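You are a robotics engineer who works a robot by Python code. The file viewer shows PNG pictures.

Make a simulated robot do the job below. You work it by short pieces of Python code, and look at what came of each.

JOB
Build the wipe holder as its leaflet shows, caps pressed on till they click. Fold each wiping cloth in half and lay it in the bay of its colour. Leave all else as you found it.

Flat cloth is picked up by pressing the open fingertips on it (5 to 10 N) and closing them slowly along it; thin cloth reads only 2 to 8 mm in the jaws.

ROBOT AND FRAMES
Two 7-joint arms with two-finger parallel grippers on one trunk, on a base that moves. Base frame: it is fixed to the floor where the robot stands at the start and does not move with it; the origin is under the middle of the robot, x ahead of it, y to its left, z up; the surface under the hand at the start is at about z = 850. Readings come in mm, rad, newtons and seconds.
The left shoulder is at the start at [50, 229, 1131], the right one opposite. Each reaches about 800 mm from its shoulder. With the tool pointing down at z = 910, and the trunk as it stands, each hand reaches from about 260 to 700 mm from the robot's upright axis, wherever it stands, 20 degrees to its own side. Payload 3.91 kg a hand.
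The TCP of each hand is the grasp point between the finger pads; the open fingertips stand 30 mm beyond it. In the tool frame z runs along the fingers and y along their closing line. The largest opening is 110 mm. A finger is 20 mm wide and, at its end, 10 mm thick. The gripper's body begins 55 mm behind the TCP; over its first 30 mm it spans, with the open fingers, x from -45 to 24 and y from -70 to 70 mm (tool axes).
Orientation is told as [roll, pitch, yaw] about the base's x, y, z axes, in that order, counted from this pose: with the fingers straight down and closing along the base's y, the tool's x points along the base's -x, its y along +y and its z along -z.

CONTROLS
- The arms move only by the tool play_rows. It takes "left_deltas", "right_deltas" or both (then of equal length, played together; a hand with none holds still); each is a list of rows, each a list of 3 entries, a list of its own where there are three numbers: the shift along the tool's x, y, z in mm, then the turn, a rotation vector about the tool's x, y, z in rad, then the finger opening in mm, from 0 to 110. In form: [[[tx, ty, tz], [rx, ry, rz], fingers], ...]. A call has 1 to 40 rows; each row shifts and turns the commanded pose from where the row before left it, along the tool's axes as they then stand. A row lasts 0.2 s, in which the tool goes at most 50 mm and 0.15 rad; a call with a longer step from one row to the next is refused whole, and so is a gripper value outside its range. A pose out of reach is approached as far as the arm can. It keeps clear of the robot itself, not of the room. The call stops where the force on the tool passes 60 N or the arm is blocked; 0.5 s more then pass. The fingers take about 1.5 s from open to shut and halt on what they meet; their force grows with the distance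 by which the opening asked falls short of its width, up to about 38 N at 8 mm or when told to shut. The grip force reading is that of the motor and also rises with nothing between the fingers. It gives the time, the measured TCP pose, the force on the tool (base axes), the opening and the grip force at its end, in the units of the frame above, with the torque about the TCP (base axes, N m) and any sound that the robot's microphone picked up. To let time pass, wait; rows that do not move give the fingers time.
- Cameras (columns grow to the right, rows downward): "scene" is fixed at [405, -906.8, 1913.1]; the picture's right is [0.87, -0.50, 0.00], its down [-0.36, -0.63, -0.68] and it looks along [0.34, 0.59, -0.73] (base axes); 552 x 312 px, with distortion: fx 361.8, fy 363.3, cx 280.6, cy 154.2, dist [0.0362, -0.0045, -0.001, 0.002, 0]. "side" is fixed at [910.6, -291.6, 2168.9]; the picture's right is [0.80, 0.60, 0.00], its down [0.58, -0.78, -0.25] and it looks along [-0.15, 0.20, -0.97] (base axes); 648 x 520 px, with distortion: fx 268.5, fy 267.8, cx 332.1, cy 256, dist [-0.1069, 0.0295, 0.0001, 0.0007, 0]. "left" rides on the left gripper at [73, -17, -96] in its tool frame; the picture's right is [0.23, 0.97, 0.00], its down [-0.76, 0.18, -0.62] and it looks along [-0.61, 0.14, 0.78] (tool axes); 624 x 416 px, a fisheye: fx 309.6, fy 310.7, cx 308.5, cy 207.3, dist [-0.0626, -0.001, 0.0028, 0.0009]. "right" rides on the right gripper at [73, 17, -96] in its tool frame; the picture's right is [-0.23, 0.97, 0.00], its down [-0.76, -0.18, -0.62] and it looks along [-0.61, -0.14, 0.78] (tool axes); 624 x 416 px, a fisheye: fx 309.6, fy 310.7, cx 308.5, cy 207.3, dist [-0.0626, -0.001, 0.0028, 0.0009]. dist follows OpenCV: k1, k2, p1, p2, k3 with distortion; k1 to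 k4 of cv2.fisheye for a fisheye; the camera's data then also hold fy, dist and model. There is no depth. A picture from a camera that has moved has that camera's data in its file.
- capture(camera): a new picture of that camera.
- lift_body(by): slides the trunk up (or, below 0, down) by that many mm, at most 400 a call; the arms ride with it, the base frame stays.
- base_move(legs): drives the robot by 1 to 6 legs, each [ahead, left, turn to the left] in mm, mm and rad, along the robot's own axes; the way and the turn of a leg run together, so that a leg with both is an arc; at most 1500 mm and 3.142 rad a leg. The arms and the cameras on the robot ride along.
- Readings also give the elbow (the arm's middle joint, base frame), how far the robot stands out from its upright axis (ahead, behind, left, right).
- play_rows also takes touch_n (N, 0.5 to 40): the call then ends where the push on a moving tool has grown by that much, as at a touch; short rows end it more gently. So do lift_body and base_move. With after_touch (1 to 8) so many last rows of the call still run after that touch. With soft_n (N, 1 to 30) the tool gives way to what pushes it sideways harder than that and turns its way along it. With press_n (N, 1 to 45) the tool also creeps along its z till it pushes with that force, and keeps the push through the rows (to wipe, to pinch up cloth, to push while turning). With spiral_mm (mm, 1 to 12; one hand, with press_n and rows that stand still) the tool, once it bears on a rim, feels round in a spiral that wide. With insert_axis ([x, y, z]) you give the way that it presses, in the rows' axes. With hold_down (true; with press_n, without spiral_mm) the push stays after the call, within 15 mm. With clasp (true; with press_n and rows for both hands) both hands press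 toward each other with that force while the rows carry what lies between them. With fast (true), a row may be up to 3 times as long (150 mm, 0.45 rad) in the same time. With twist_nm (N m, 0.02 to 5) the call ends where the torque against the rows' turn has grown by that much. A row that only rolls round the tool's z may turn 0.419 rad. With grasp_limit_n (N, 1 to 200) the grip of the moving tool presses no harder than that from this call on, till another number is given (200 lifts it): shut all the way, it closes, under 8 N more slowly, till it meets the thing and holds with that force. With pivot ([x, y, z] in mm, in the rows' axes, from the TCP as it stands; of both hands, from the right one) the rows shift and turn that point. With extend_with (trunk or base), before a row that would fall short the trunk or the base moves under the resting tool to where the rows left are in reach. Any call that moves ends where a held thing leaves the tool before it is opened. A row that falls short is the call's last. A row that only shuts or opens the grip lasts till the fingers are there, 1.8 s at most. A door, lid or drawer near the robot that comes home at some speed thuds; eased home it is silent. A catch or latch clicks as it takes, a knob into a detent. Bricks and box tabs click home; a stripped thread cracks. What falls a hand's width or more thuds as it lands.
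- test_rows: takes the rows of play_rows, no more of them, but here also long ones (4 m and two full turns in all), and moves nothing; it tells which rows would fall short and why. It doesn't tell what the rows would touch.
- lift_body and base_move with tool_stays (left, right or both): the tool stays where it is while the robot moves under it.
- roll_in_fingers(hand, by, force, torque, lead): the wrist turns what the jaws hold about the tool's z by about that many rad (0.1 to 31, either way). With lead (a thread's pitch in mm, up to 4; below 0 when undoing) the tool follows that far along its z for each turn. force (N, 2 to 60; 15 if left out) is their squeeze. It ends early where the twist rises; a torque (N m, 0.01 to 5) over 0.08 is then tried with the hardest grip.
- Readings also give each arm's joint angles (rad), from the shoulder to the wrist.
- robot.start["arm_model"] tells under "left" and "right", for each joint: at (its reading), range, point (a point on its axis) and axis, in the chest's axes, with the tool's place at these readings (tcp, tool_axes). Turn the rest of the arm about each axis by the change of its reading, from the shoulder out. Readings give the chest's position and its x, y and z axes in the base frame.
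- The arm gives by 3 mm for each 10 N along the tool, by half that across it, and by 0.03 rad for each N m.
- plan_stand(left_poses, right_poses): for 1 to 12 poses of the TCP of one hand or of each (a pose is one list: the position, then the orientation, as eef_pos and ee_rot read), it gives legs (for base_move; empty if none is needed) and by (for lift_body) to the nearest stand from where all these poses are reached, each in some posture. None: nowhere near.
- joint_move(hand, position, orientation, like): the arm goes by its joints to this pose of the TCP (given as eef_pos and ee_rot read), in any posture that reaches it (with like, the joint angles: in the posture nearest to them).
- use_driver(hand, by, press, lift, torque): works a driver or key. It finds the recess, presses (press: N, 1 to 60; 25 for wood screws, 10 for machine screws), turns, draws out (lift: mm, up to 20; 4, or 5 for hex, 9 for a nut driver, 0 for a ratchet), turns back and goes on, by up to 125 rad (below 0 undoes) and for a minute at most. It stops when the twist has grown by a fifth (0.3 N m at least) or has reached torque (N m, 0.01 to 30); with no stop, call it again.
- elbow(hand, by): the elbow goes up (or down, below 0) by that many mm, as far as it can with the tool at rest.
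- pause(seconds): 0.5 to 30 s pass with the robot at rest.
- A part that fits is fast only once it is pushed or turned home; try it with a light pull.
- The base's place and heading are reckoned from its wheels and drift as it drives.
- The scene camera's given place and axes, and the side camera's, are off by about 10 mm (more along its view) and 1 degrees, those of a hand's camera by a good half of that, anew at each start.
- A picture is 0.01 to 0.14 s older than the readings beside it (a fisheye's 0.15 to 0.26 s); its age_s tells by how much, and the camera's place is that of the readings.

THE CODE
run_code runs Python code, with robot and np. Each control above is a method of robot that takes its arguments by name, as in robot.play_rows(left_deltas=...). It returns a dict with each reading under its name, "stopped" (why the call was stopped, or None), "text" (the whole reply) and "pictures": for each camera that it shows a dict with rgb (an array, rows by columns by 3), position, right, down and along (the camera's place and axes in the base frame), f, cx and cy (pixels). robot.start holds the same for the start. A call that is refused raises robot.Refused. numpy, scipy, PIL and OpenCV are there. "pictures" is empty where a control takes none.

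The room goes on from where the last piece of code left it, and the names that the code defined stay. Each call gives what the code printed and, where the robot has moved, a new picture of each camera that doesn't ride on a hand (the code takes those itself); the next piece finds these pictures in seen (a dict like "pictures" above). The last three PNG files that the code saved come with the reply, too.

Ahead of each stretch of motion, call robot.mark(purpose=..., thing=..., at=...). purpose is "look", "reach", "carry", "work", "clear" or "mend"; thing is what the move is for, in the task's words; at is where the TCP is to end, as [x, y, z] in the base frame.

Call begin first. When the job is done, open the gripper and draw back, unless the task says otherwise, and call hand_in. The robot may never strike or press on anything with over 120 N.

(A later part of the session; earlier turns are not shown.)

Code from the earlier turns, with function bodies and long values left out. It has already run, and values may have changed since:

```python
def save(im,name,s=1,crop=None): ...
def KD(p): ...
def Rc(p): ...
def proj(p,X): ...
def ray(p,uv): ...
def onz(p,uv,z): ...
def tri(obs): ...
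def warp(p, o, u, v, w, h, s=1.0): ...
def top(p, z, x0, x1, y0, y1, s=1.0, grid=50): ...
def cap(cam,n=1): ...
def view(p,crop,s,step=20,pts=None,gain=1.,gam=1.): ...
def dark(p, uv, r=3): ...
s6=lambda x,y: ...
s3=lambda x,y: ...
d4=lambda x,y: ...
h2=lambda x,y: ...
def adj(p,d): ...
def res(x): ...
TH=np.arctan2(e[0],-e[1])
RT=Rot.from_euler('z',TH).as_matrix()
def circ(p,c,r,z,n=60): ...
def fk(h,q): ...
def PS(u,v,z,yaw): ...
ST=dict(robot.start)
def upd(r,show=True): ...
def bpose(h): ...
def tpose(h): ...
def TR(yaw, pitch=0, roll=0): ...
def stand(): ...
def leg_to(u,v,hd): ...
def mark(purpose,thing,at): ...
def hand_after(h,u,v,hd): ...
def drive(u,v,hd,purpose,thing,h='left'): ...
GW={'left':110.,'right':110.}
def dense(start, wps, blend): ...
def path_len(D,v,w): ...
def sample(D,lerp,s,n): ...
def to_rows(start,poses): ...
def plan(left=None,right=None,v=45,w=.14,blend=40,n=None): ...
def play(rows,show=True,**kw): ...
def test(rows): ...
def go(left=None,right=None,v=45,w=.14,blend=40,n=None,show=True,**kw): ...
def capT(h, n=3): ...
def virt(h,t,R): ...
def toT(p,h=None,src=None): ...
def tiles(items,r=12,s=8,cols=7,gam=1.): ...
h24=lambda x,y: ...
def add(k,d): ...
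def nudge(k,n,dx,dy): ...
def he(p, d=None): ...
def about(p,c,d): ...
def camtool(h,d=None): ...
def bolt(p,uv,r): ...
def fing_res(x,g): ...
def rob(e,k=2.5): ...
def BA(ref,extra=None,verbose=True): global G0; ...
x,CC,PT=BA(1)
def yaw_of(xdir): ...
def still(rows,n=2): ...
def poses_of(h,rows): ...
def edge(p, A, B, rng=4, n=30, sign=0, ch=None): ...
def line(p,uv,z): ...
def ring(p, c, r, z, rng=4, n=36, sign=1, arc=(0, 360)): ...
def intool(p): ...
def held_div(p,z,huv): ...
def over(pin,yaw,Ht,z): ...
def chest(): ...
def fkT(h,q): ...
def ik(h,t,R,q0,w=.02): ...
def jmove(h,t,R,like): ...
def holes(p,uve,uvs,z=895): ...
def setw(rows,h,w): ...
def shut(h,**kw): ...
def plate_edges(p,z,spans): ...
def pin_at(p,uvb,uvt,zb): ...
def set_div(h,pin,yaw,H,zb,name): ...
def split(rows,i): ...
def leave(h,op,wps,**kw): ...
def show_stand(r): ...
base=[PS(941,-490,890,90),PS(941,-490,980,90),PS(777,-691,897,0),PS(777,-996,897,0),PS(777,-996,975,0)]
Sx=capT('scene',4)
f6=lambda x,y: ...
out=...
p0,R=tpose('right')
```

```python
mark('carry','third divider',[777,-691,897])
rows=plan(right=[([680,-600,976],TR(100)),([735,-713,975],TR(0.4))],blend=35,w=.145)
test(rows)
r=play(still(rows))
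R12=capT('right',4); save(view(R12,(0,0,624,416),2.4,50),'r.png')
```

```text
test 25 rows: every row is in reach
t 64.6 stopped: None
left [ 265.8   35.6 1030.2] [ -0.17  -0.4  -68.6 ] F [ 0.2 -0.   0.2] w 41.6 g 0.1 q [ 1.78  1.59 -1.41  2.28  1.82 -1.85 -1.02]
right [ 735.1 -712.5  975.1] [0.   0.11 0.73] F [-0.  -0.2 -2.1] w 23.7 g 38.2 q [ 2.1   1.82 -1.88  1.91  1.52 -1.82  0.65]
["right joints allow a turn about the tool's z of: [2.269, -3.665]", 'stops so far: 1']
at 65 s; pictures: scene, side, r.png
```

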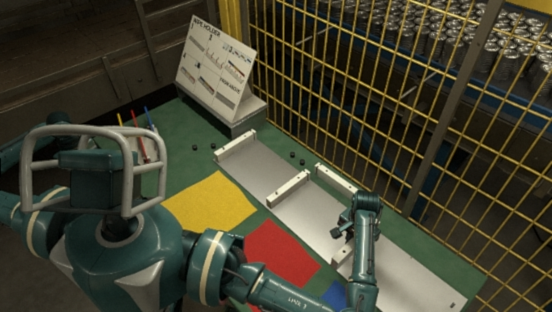

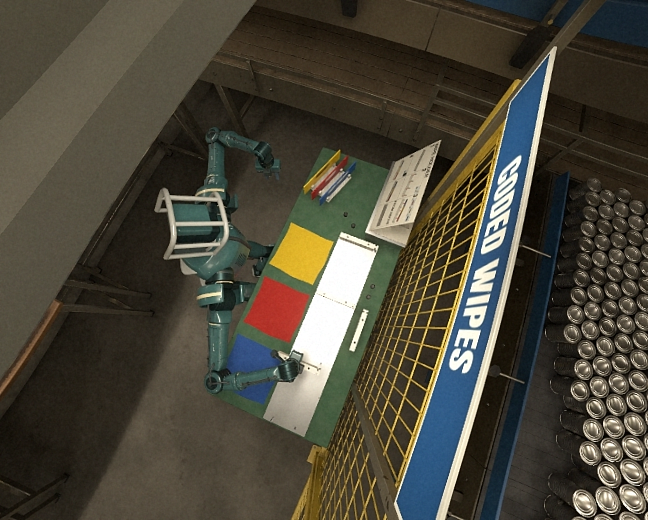

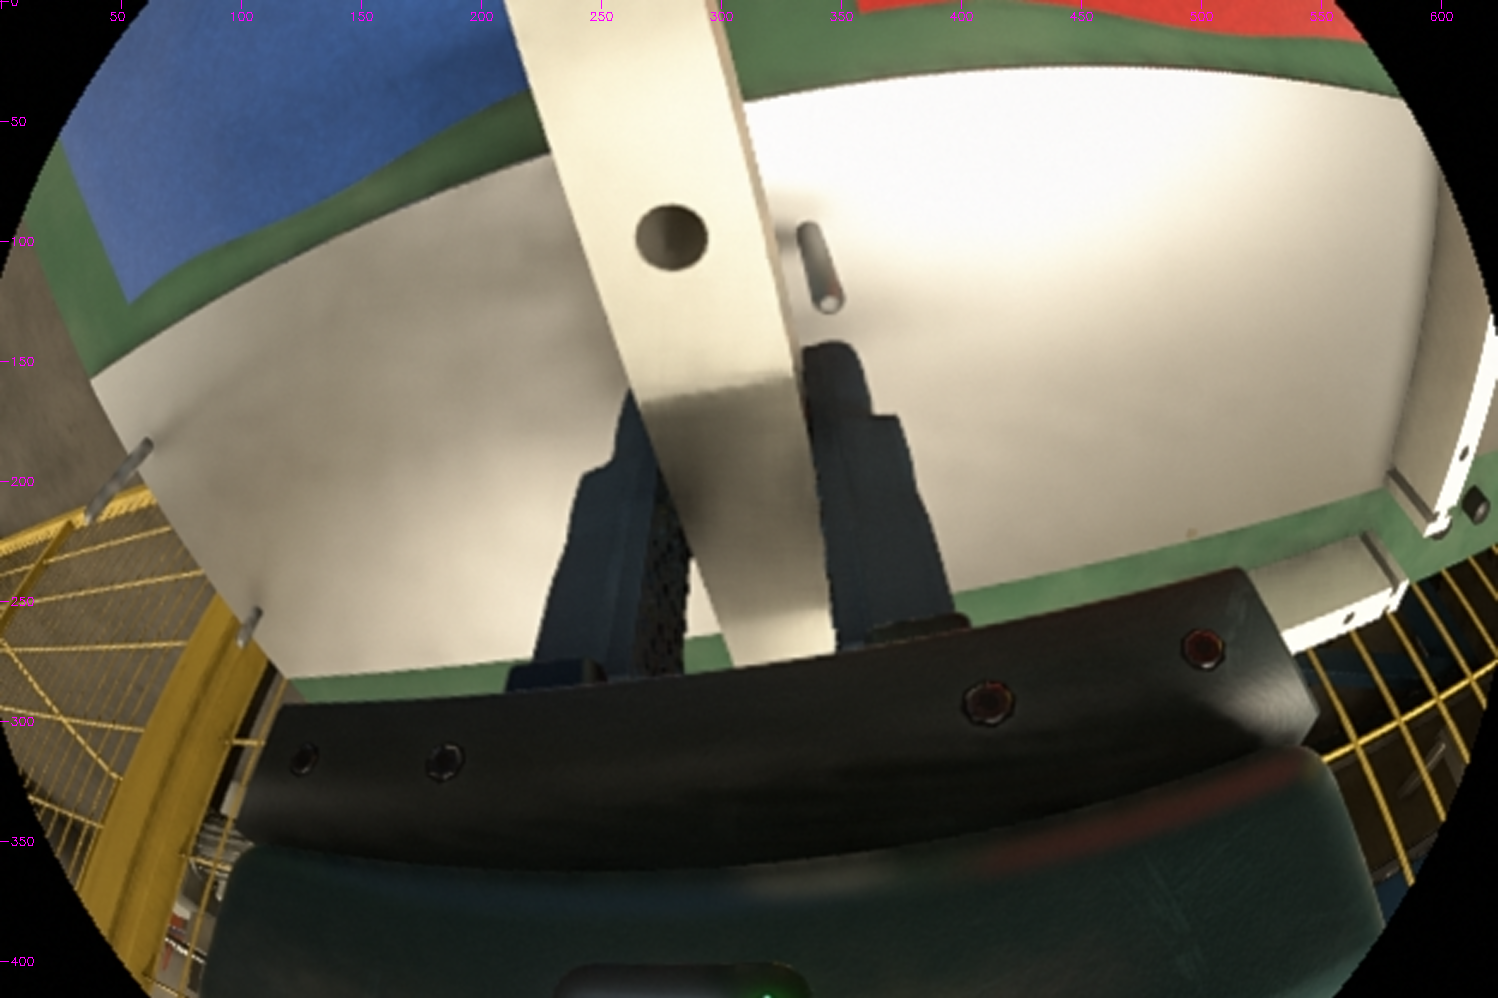

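```python
H=held_div(R12,-2.3,h24(672,236))
for z in(853,): E=plate_edges(R12,z,[(685,-680,-450),(685,-950,-780),(894,-630,-420),(894,-990,-790)])
save(np.hstack([view(R12,(315,80,375,140),12,5),view(R12,(25,170,125,275),7,10,gam=.8)[:720]]),'a.png')
```

```text
hole [46.01 -0.32] 4.8 0.03 [(array([ 21.68, -12.12]), -0.24, np.float64(0.05), np.int64(38)), (array([19.99, 11.35]), 0.84, np.float64(0.26), np.int64(40))]
edge [ 686.9 -575.1] 0.61 0.04 26
edge [ 690.3 -864.4] 0.7 0.07 30
edge [ 896.5 -521.7] 1.12 0.14 29
edge [ 904.3 -917.9] 0.79 0.42 22
at 65 s; pictures: a.png
```

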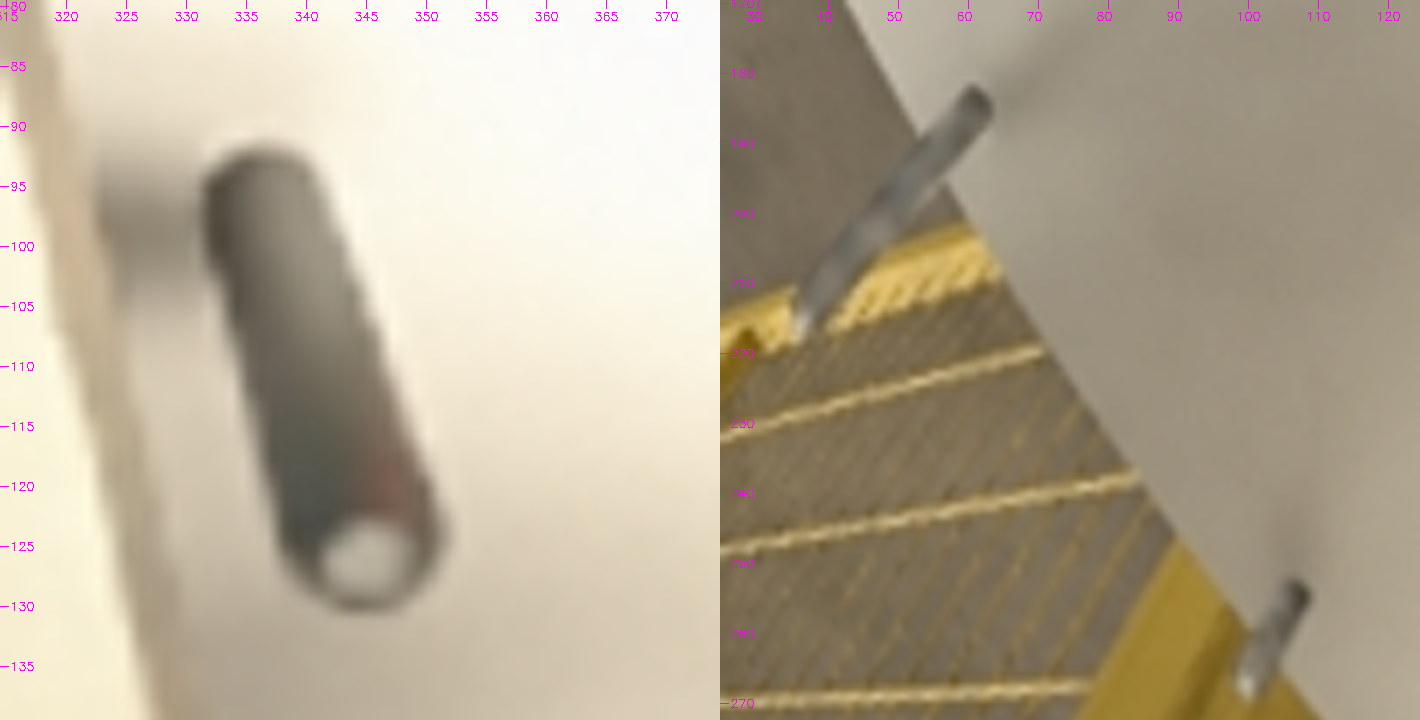

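```python
pin=pin_at(R12,(336.4,96.7),(345.2,126.1),853.5)
r=set_div('right',pin+[-.5,.7],.8,H,853.5,'third divider')
R13=capT('right',3); save(view(R13,(180,0,440,200),4,50),'r.png')
```

```text
pin base [ 732.92 -692.67  853.5 ] top [ 733.14 -692.07  909.5 ]
err [ 0.08 -0.3  -1.  ] [0.  0.  0.1] seat at 896.2
t 69.2 stopped: stopped in row 15 (right hand): the force on the tool changed by as much as was asked; the commanded pose now lies on the row's line, as far along as the tool got
left [ 265.5   35.6 1030.2] [ -0.17  -0.4  -68.6 ] F [ 0.2 -0.4  0.1] w 41.6 g 0.1 q [ 1.78  1.59 -1.41  2.28  1.82 -1.85 -1.02]
right [ 778.4 -690.6  898.1] [-0.11 -0.92  0.39] F [-1.6 -0.7 -0.1] w 23.7 g 37.8 q [ 1.92  1.66 -2.02  1.77  1.51 -1.47  0.66]
["right joints allow a turn about the tool's z of: [2.269, -3.665]", 'stops so far: 1', "stopped in row 15 (right hand): the force on the tool changed by as much as was asked; the commanded pose now lies on the row's line, as far along as the tool got"]
at 69 s; pictures: scene, side, r.png
```

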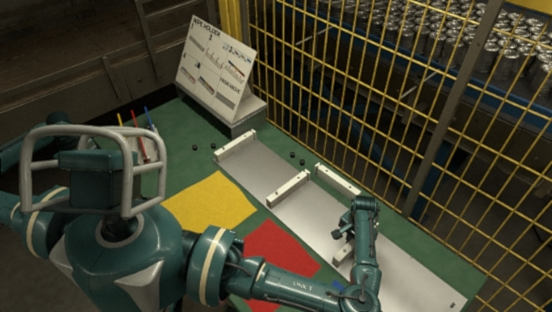

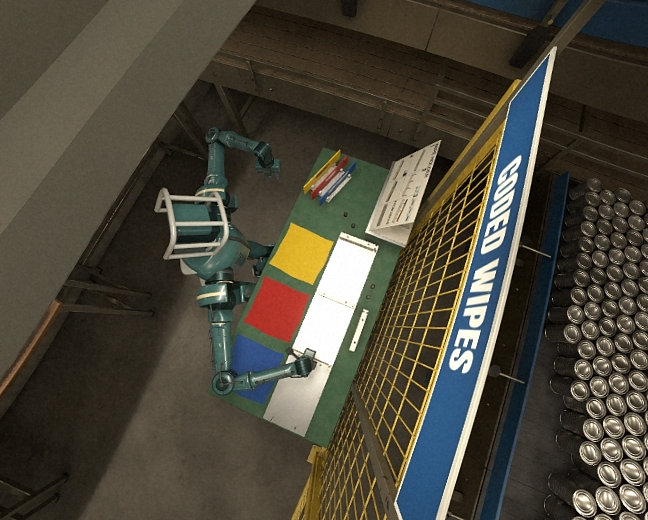

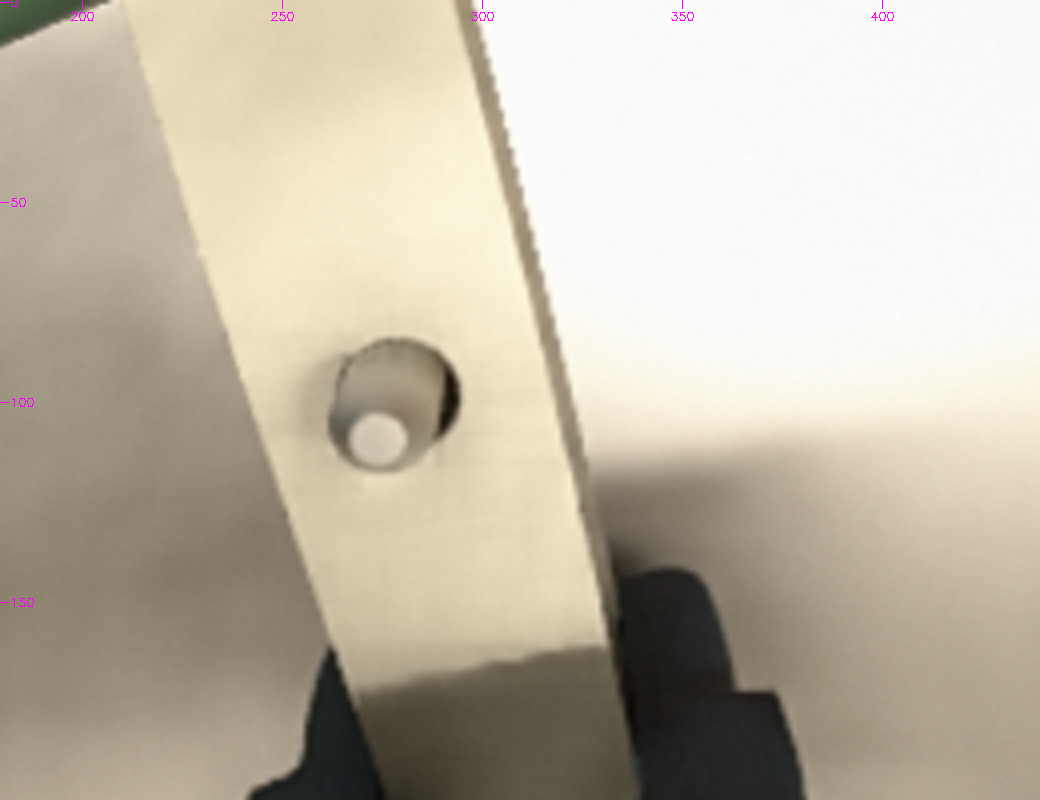

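```python
def yel(im):
    im=im.astype(float); return np.clip((im[...,0]+im[...,1])/2-im[...,2]-15,0,None)
from scipy.ndimage import gaussian_filter
sc_=[]
dv=np.array([np.sin(np.radians(.54)),-np.cos(np.radians(.54)),0])
for u in range(990,1100,5):
    a=yel(warp(CC['S'],[u-4,-100,1300],dv,[0,0,-1],520,400,.5)); b=yel(warp(CC['D'],[u-4,-100,1300],dv,[0,0,-1],520,400,.5))
    a=a-gaussian_filter(a,8); b=b-gaussian_filter(b,8); sc_.append((u,round(float(np.corrcoef(a.ravel(),b.ravel())[0,1]),2)))
print(sc_)
u=max(sc_,key=lambda t:t[1])[0]
save(np.vstack([warp(CC[k],[u-4,0,1300],dv,[0,0,-1],1100,480,1) for k in 'SD']),'a.png')
```

```text
[(990, 0.03), (995, -0.04), (1000, -0.09), (1005, -0.03), (1010, 0.11), (1015, 0.06), (1020, 0.03), (1025, 0.01), (1030, -0.09), (1035, -0.12), (1040, 0.03), (1045, 0.08), (1050, 0.03), (1055, 0.07), (1060, 0.15), (1065, 0.22), (1070, 0.24), (1075, 0.3), (1080, 0.52), (1085, 0.7), (1090, 0.5), (1095, 0.24)]
at 69 s; pictures: a.png
```

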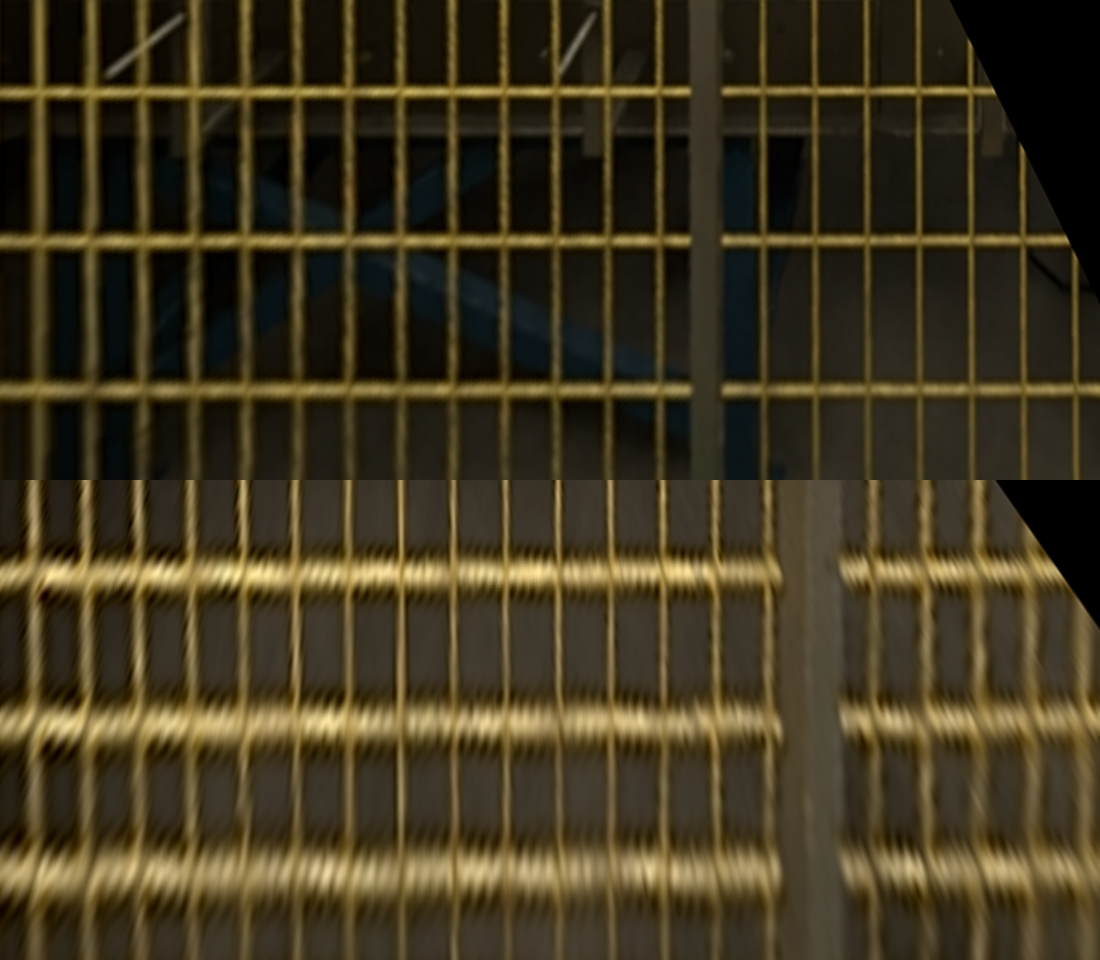

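```python
def leave_to(h,op,wps,thing0,thing1,nst=2,dry=False,**kw):
    p0,_=tpose(h); rows=leave(h,op,wps,**kw); t=test(rows)
    if dry or 'every row is in reach' not in t['text']: return rows
    a,b=split(rows,1)
    mark('clear',thing0,p0); play(a,show=False)
    if thing1: mark('reach',thing1,wps[-1][0])
    else: mark('clear',thing0,wps[-1][0])
    return play(still(b,nst) if nst else b)
p0,R=tpose('right')
r=leave_to('right',44,[(p0+[0,0,64],None),([860,-600,975],TR(42)),([942,-493,970],TR(91))],'third divider','fourth divider',blend=30,w=.145)
R14=capT('right',3); save(view(R14,(0,0,624,416),2.4,50),'r.png')
```

```text
test 15 rows: every row is in reach
t 73.5 stopped: None
left [ 265.7   35.7 1030.2] [ -0.23  -0.4  -68.71] F [ 0.3 -0.2  0.2] w 41.6 g 0.2 q [ 1.78  1.59 -1.42  2.28  1.82 -1.84 -1.02]
right [ 942.9 -492.6  967.1] [ 0.69 -0.17 91.03] F [-0.1 -0.4  0. ] w 43.7 g 0.0 q [ 1.72  0.74 -1.82  0.74  1.77 -1.56 -1.04]
["right joints allow a turn about the tool's z of: [4.014, -1.92]", 'stops so far: 1']
at 74 s; pictures: scene, side, r.png
```

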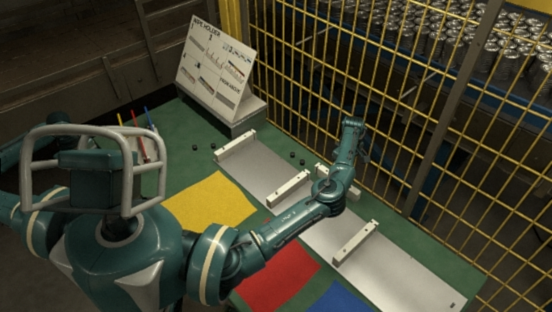

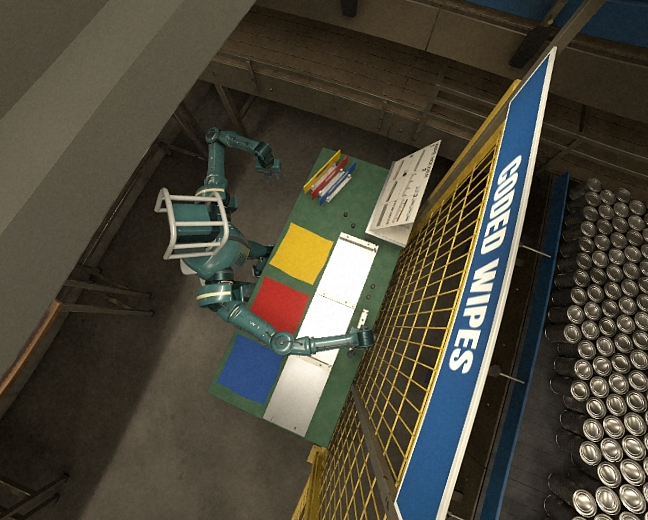

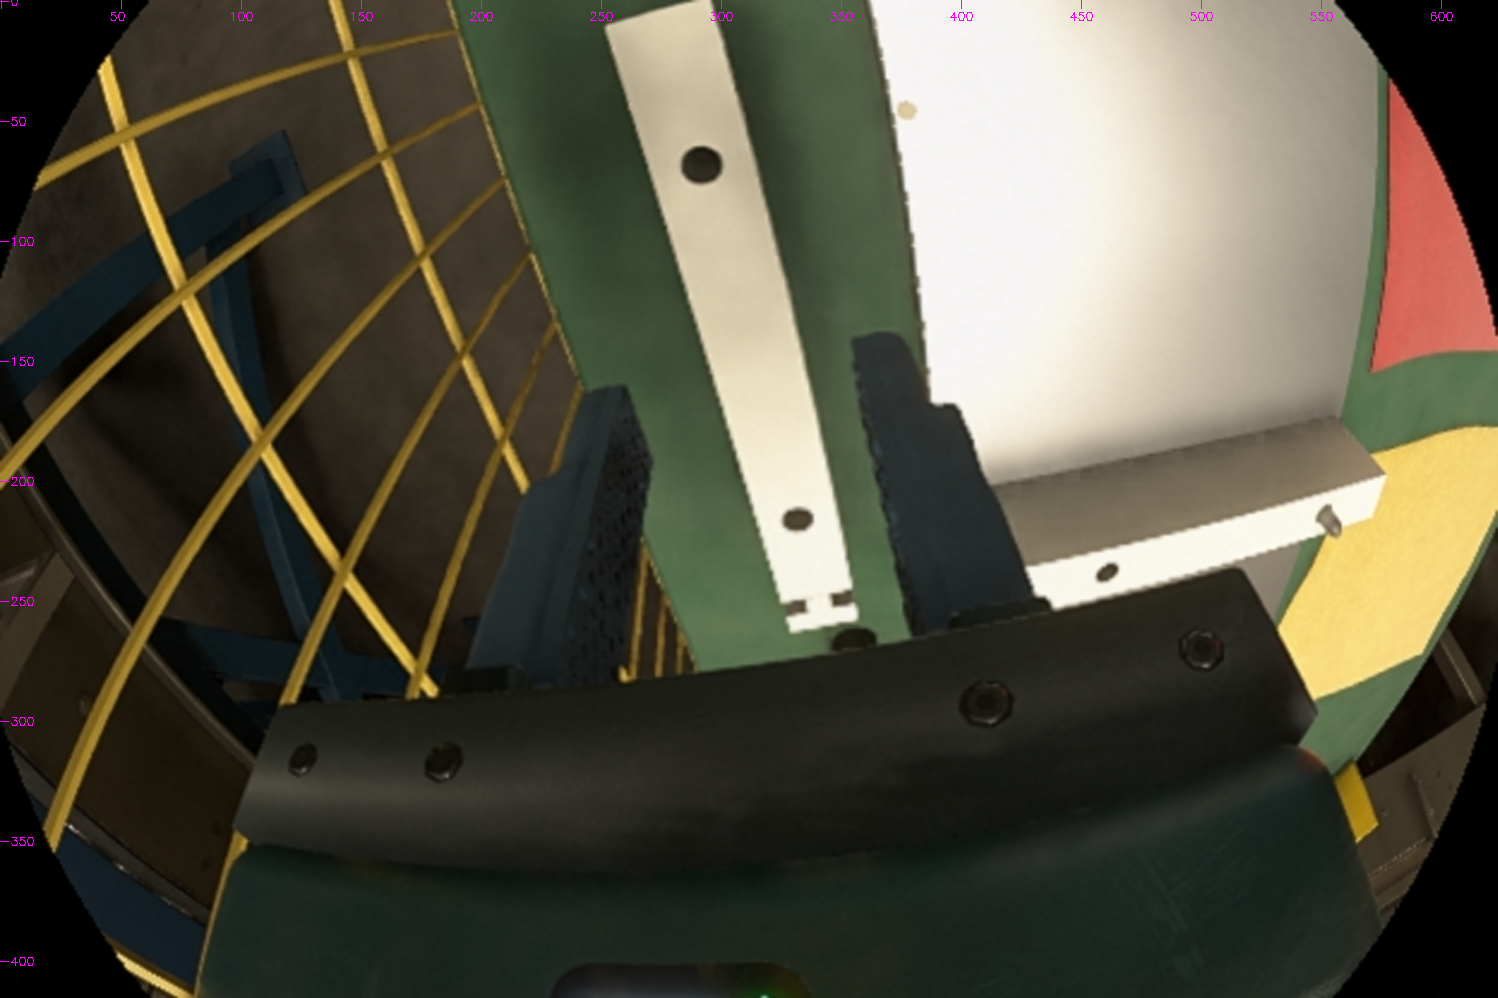

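```python
e,s_=holes(R14,h24(701,165),h24(797,519),895)
L_=np.linalg.norm(e-s_); zc=he(R14)['position'][2]; zt=zc-(zc-895)*109.5/L_; print(zt)
e,s_=holes(R14,h24(701,165),h24(797,519),zt)
d=(e-s_)/np.linalg.norm(e-s_); g=e-47*d; g[2]=max(zt-3,890); print(g)
mark('reach','fourth divider',g)
R=TR(yaw_of(d))
r=go(right=[(g+[0,0,45],R),(g,R)],v=30,blend=10,show=False)
r=shut('right')
zh=tpose('right')[0][2]-zt
p0,R=tpose('right')
rows=plan(right=[(p0+[0,0,55],None),([890,-580,978],TR(80)),([810,-780,978],TR(45)),([738,-1019,975],TR(.6))],blend=35,w=.145)
for p,R in poses_of('right',rows): print(p.round(),(p+R@[-116,0,41]).round(),(p+R@[83,0,41]).round())
test(rows)
```

```text
hole [ 944.73 -532.07] 4.67 0.06
hole [ 940.85 -424.64] 4.49 0.1
spacing 107.5 yaw 92.07 cam z 1063.6
891.8595168558777
hole [ 945.01 -531.42] 4.75 0.06
hole [ 941.06 -422.  ] 4.58 0.09
spacing 109.49 yaw 92.07 cam z 1063.6
[ 943.31198737 -484.45084916  890.        ]
t 75.4 stopped: None
left [ 265.6   35.6 1030.2] [ -0.11  -0.4  -68.65] F [ 0.3 -0.6  0.1] w 41.6 g 0.0 q [ 1.78  1.59 -1.41  2.28  1.82 -1.85 -1.02]
right [ 942.8 -484.9  890.1] [ 0.4   0.11 92.12] F [-1.  0.  0.] w 23.7 g 38.5 q [ 1.59  0.71 -1.86  0.73  1.79 -1.4  -1.06]
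["right joints allow a turn about the tool's z of: [4.014, -1.92]", 'stops so far: 1']
[ 943. -485.  912.] [ 938. -369.  871.] [ 946. -568.  872.]
[ 933. -502.  949.] [ 933. -386.  908.] [ 933. -585.  909.]
[ 913. -539.  964.] [ 922. -423.  923.] [ 906. -622.  923.]
[ 893. -577.  975.] [ 913. -463.  934.] [ 878. -659.  934.]
[ 875. -618.  978.] [ 908. -507.  937.] [ 851. -697.  937.]
[ 858. -659.  978.] [ 905. -553.  937.] [ 825. -735.  937.]
[ 842. -701.  978.] [ 902. -602.  937.] [ 799. -772.  937.]
[ 825. -742.  978.] [ 897. -651.  937.] [ 774. -807.  937.]
[ 809. -784.  978.] [ 893. -703.  937.] [ 750. -842.  937.]
[ 796. -827.  977.] [ 889. -758.  936.] [ 729. -876.  936.]
[ 783. -869.  977.] [ 885. -814.  936.] [ 710. -909.  936.]
[ 770. -912.  976.] [ 879. -872.  935.] [ 692. -941.  935.]
[ 757. -955.  976.] [ 871. -930.  935.] [ 676. -973.  935.]
[ 744. -998.  975.] [ 860. -988.  934.] [  662. -1004.   934.]
[  738. -1019.   975.] [  854. -1018.   934.] [  655. -1020.   934.]
test 15 rows: every row is in reach
at 75 s; pictures: scene, side
```

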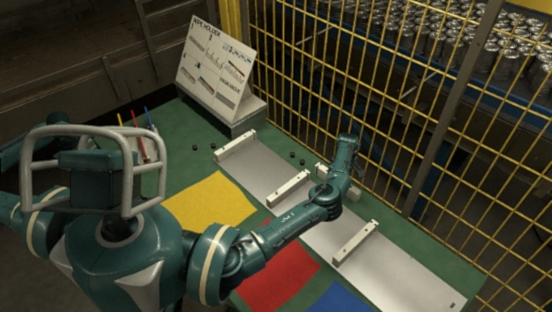

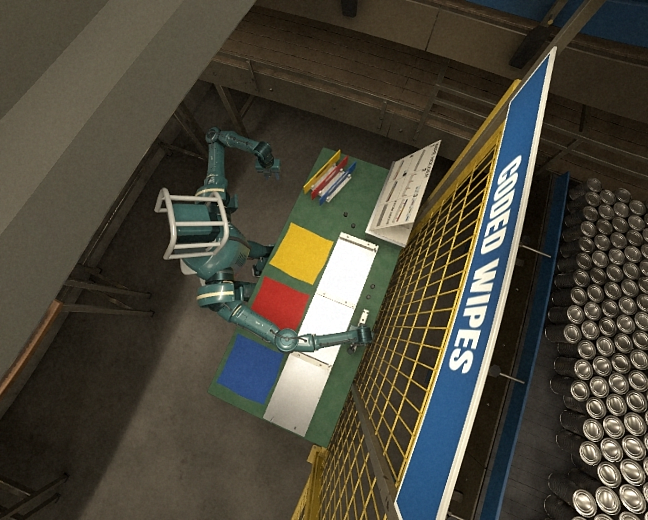

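```python
mark('carry','fourth divider',[782,-996,897])
r=play(still(rows))
R15=capT('right',4); save(view(R15,(0,0,624,416),2.4,50),'r.png')
save(view(R15,(315,80,375,140),12,5),'a.png')
H=held_div(R15,zh,(279,96))
E=plate_edges(R15,853,[(690,-980,-750),(899,-930,-730)])
```

```text
t 76.8 stopped: stopped in row 5 (right hand): the held thing left the tool; the commanded pose is now the measured one
left [ 265.8   35.9 1030.1] [ -0.17  -0.52 -68.6 ] F [ 0.  -0.2  0.1] w 41.6 g 0.0 q [ 1.78  1.59 -1.41  2.28  1.82 -1.85 -1.02]
right [ 888.  -586.2  975.2] [-0.29  0.11 78.48] F [ 0.  -0.4  0.1] w 0.0 g 29.6 q [ 1.88  1.14 -1.9   1.26  1.7  -1.56 -0.72]
["right joints allow a turn about the tool's z of: [3.665, -2.269]", 'stops so far: 1', 'stopped in row 5 (right hand): the held thing left the tool; the commanded pose is now the measured one']
hole [47.6  -0.03] 5.9 0.7 [(array([ 20.02, -11.84]), 0.37, np.float64(0.83), np.int64(40)), (array([20.01, 12.21]), -1.52, np.float64(0.61), np.int64(40))]
Traceback (most recent call last):
  File "code32", line 6, in plate_edges
    c,d,s,n=line(q,edge(q,[u,v0,z],[u,v1,z],9),z); a=np.degrees(np.arctan2(d[1],d[0]))-90; print('edge',c.round(1),round(a,2),round(s,2),n); out.append((c,a))
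            ~~~~^^^^^^^^^^^^^^^^^^^^^^^^^^^^^^^^^
  File "code23", line 16, in line
    X=onz(p,uv,z)[:,:2]; k=np.ones(len(X),bool)
      ~~~^^^^^^^^
  File "code2", line 34, in onz
    d=ray(p,uv); t=(z-p['position'][2])/d[:,2]
  File "code2", line 24, in ray
    x=(uv[:,0]-K[0,2])/K[0,0]; y=(uv[:,1]-K[1,2])/K[1,1]; td=np.hypot(x,y); th=td.copy()
       ~~^^^^^
IndexError: index 0 is out of bounds for axis 1 with size 0
at 77 s; pictures: scene, side, r.png, a.png
```

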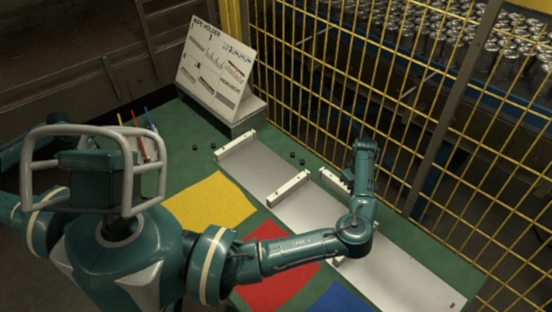

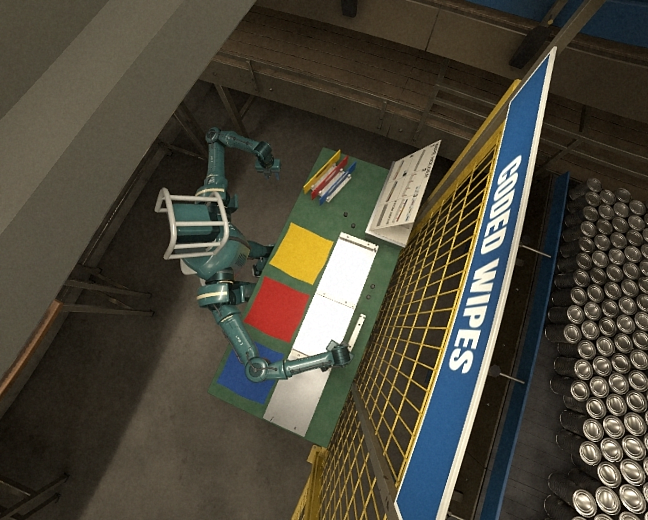

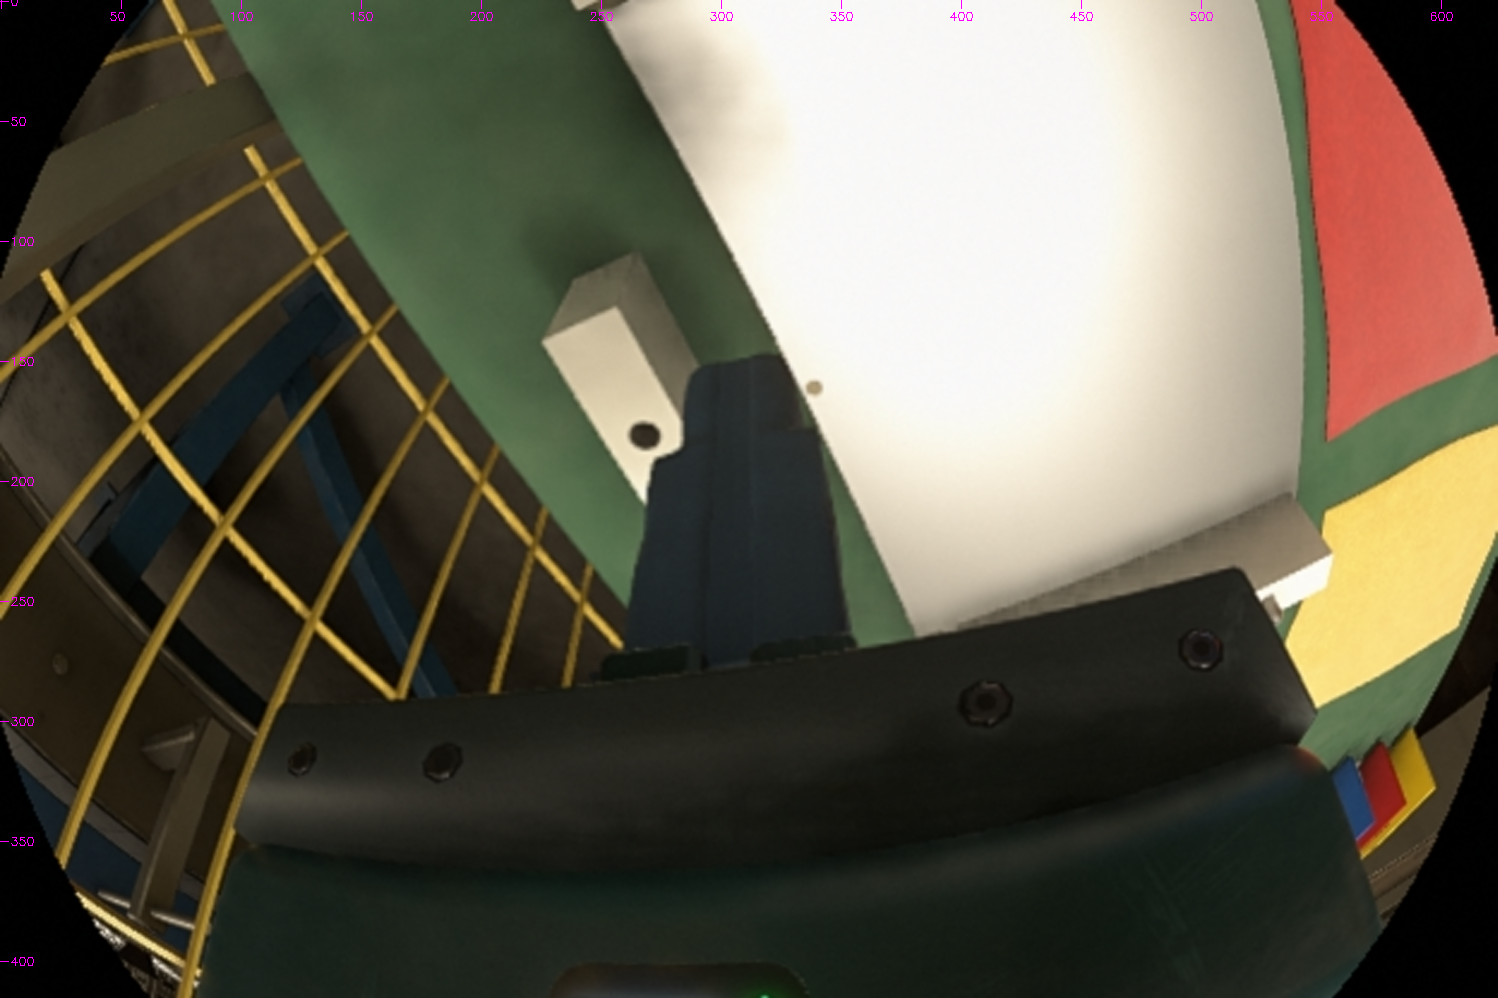

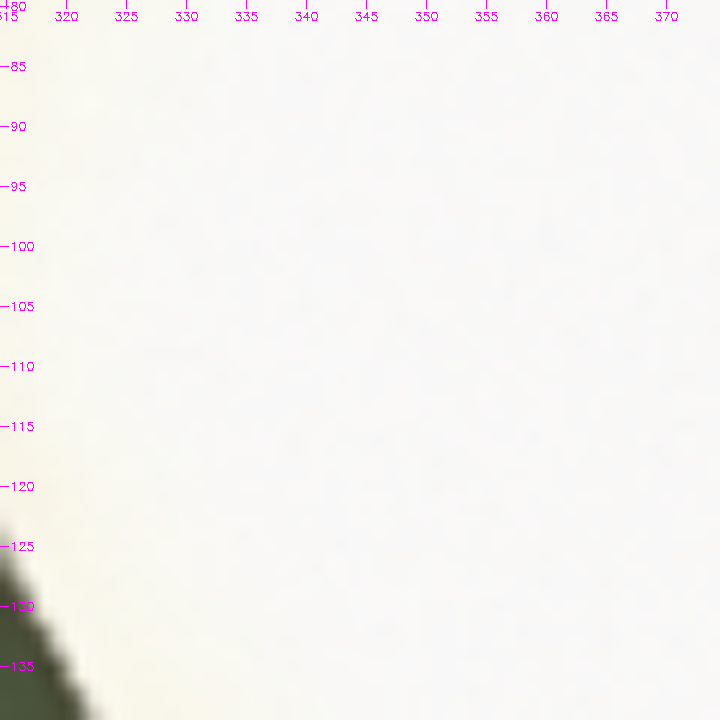

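```python
print([r_[2] for r_ in rows['right_deltas']])
q=he(R15); X=onz(q,[h24(645,435),h24(541,342),h24(614,306),h24(645,500)],893); print(X.round(1))
d=(X[1]-X[3]); d/=np.linalg.norm(d); print(yaw_of(d))
g=X[0]-50*d; g[2]=968
mark('mend','fourth divider',g)
GW['right']=44
r=play(still(plan(right=[(g,TR(yaw_of(d)))],v=35)))
R16=capT('right',3); save(view(R16,(0,0,624,416),2.4,50),'r.png')
```

```text
[0.0, 0.0, 0.0, 0.0, 0.0, 0.0, 0.0, 0.0, 0.0, 0.0, 0.0, 0.0, 0.0, 0.0, 0.0]
[[ 933.1 -559.4  893. ]
 [ 945.  -598.9  893. ]
 [ 921.3 -599.1  893. ]
 [ 944.7 -538.3  893. ]]
90.35372758843657
t 77.8 stopped: None
left [ 265.6   35.2 1030.4] [ -0.11  -0.4  -68.71] F [ 0.2 -0.1  0.2] w 41.6 g 0.1 q [ 1.78  1.59 -1.41  2.28  1.82 -1.85 -1.02]
right [ 931.8 -510.3  967.5] [-0.11 -0.17 90.63] F [-0.1 -0.3  0. ] w 43.9 g 0.2 q [ 1.75  0.84 -1.84  0.9   1.75 -1.54 -0.98]
["right joints allow a turn about the tool's z of: [4.014, -1.92]", 'stops so far: 1']
at 78 s; pictures: scene, side, r.png
```

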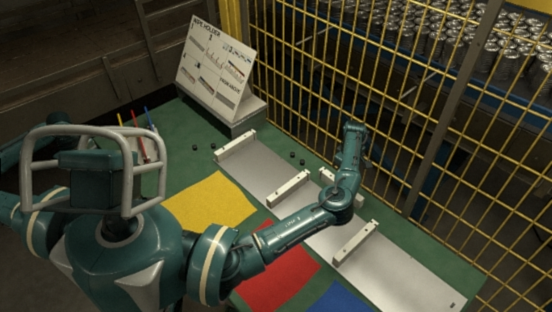

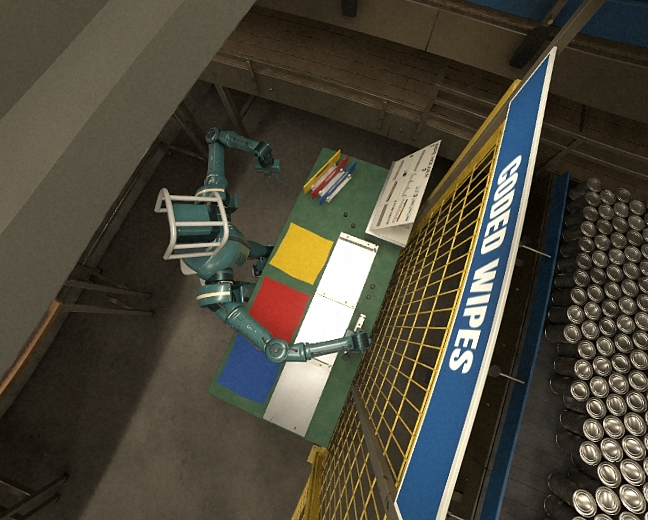

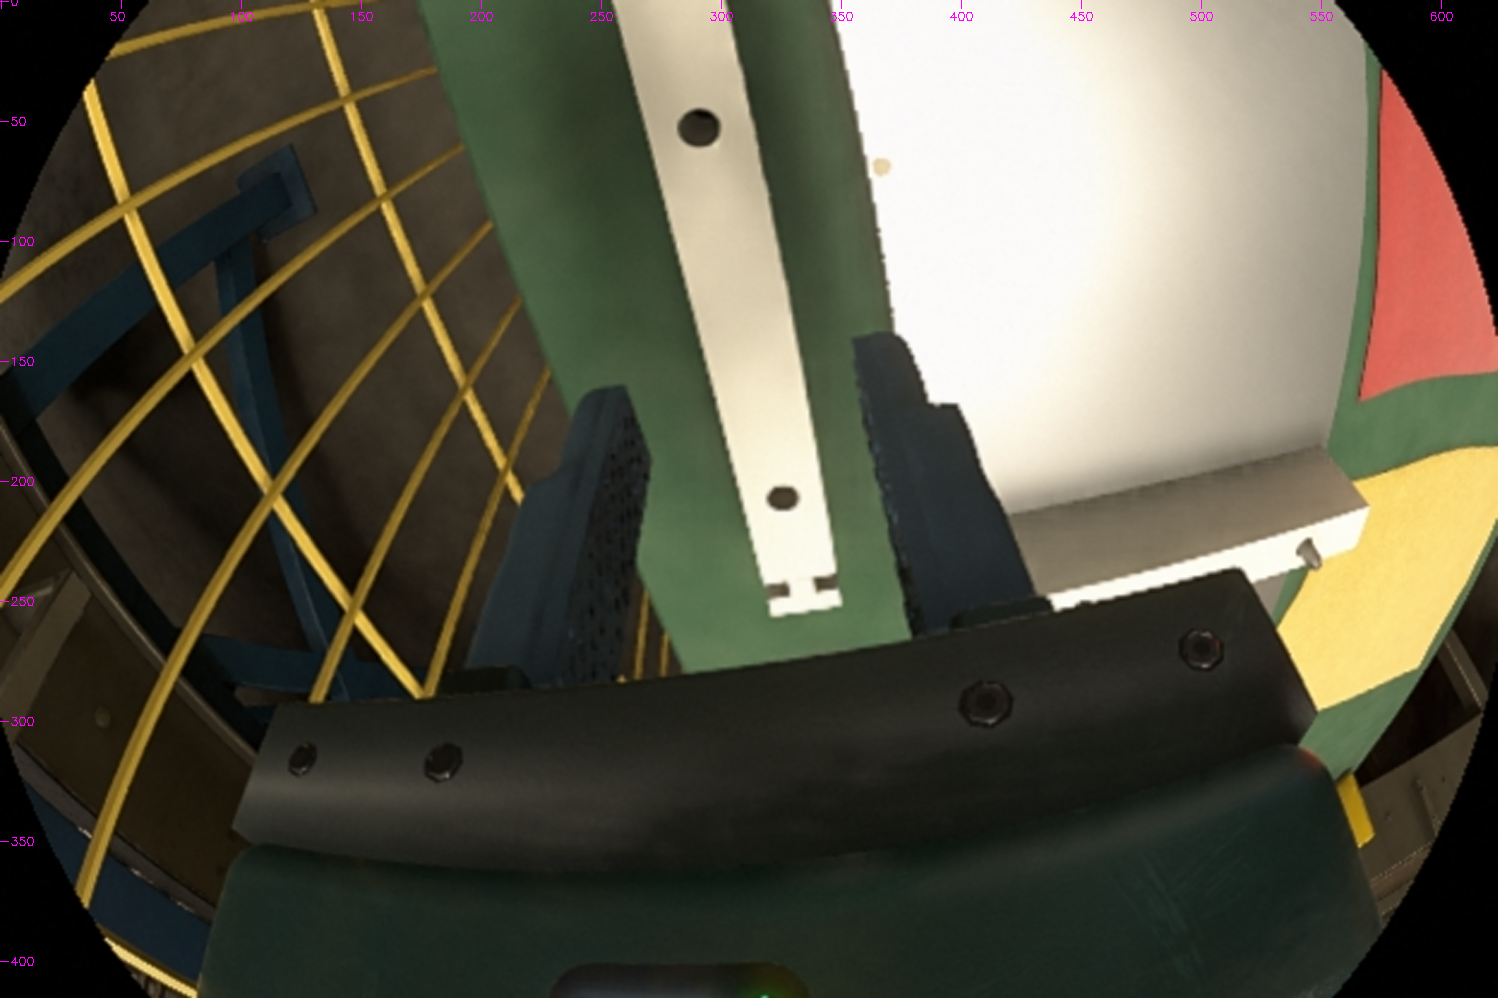

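```python
e,s_=holes(R16,h24(699,128),h24(783,497),895)
L_=np.linalg.norm(e-s_); zc=he(R16)['position'][2]; zt=zc-(zc-895)*109.5/L_; print(zt)
e,s_=holes(R16,h24(699,128),h24(783,497),zt)
d=(e-s_)/np.linalg.norm(e-s_); g=e-55*d; g[2]=max(zt-6,886); print(g)
mark('mend','fourth divider',g)
R=TR(yaw_of(d))
r=go(right=[(g+[0,0,45],R),(g,R)],v=30,blend=10,show=False)
r=shut('right')
zh=tpose('right')[0][2]-zt
p0,R=tpose('right')
rows=plan(right=[(p0+[0,0,70],None),([885,-590,976],TR(78)),([810,-780,976],TR(45)),([740,-1019,972],TR(.6))],blend=30,v=36,w=.13)
test(rows)
mark('carry','fourth divider',[790,-996,893])
r=play(still(rows))
R17=capT('right',4); save(view(R17,(0,0,624,416),2.4,50),'r.png')
save(view(R17,(315,80,375,140),12,5),'a.png')
```

```text
hole [ 932.9  -558.63] 4.7 0.05
hole [ 934.33 -450.62] 4.51 0.07
spacing 108.02 yaw 89.24 cam z 1064.1
892.6807168582181
hole [ 933.1  -558.28] 4.76 0.05
hole [ 934.55 -448.8 ] 4.58 0.08
spacing 109.5 yaw 89.24 cam z 1064.1
[ 933.83251139 -503.28706472  886.68071686]
t 79.6 stopped: None
left [ 265.6   35.6 1030.2] [ -0.11  -0.4  -68.6 ] F [ 0.6 -0.2  0.5] w 41.6 g 0.2 q [ 1.78  1.59 -1.42  2.28  1.82 -1.84 -1.02]
right [ 934.4 -502.8  887.8] [ 0.11  0.11 88.91] F [-0.7 -0.1  0.4] w 23.7 g 37.8 q [ 1.61  0.8  -1.88  0.85  1.78 -1.38 -0.97]
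["right joints allow a turn about the tool's z of: [4.014, -1.92]", 'stops so far: 1']
test 19 rows: every row is in reach
t 83.9 stopped: None
left [ 265.8   35.6 1030.2] [ -0.17  -0.4  -68.6 ] F [ 0.3 -0.3  0.1] w 41.6 g 0.2 q [ 1.78  1.59 -1.42  2.28  1.82 -1.84 -1.02]
right [  741.5 -1019.2   971.4] [-0.11  0.11  0.67] F [-0.1 -0.1 -2. ] w 23.7 g 37.7 q [ 2.02  1.85 -1.61  0.91  1.22 -1.8  -0.44]
["right joints allow a turn about the tool's z of: [3.491, -2.443]", 'stops so far: 1']
at 84 s; pictures: scene, side, r.png, a.png
```

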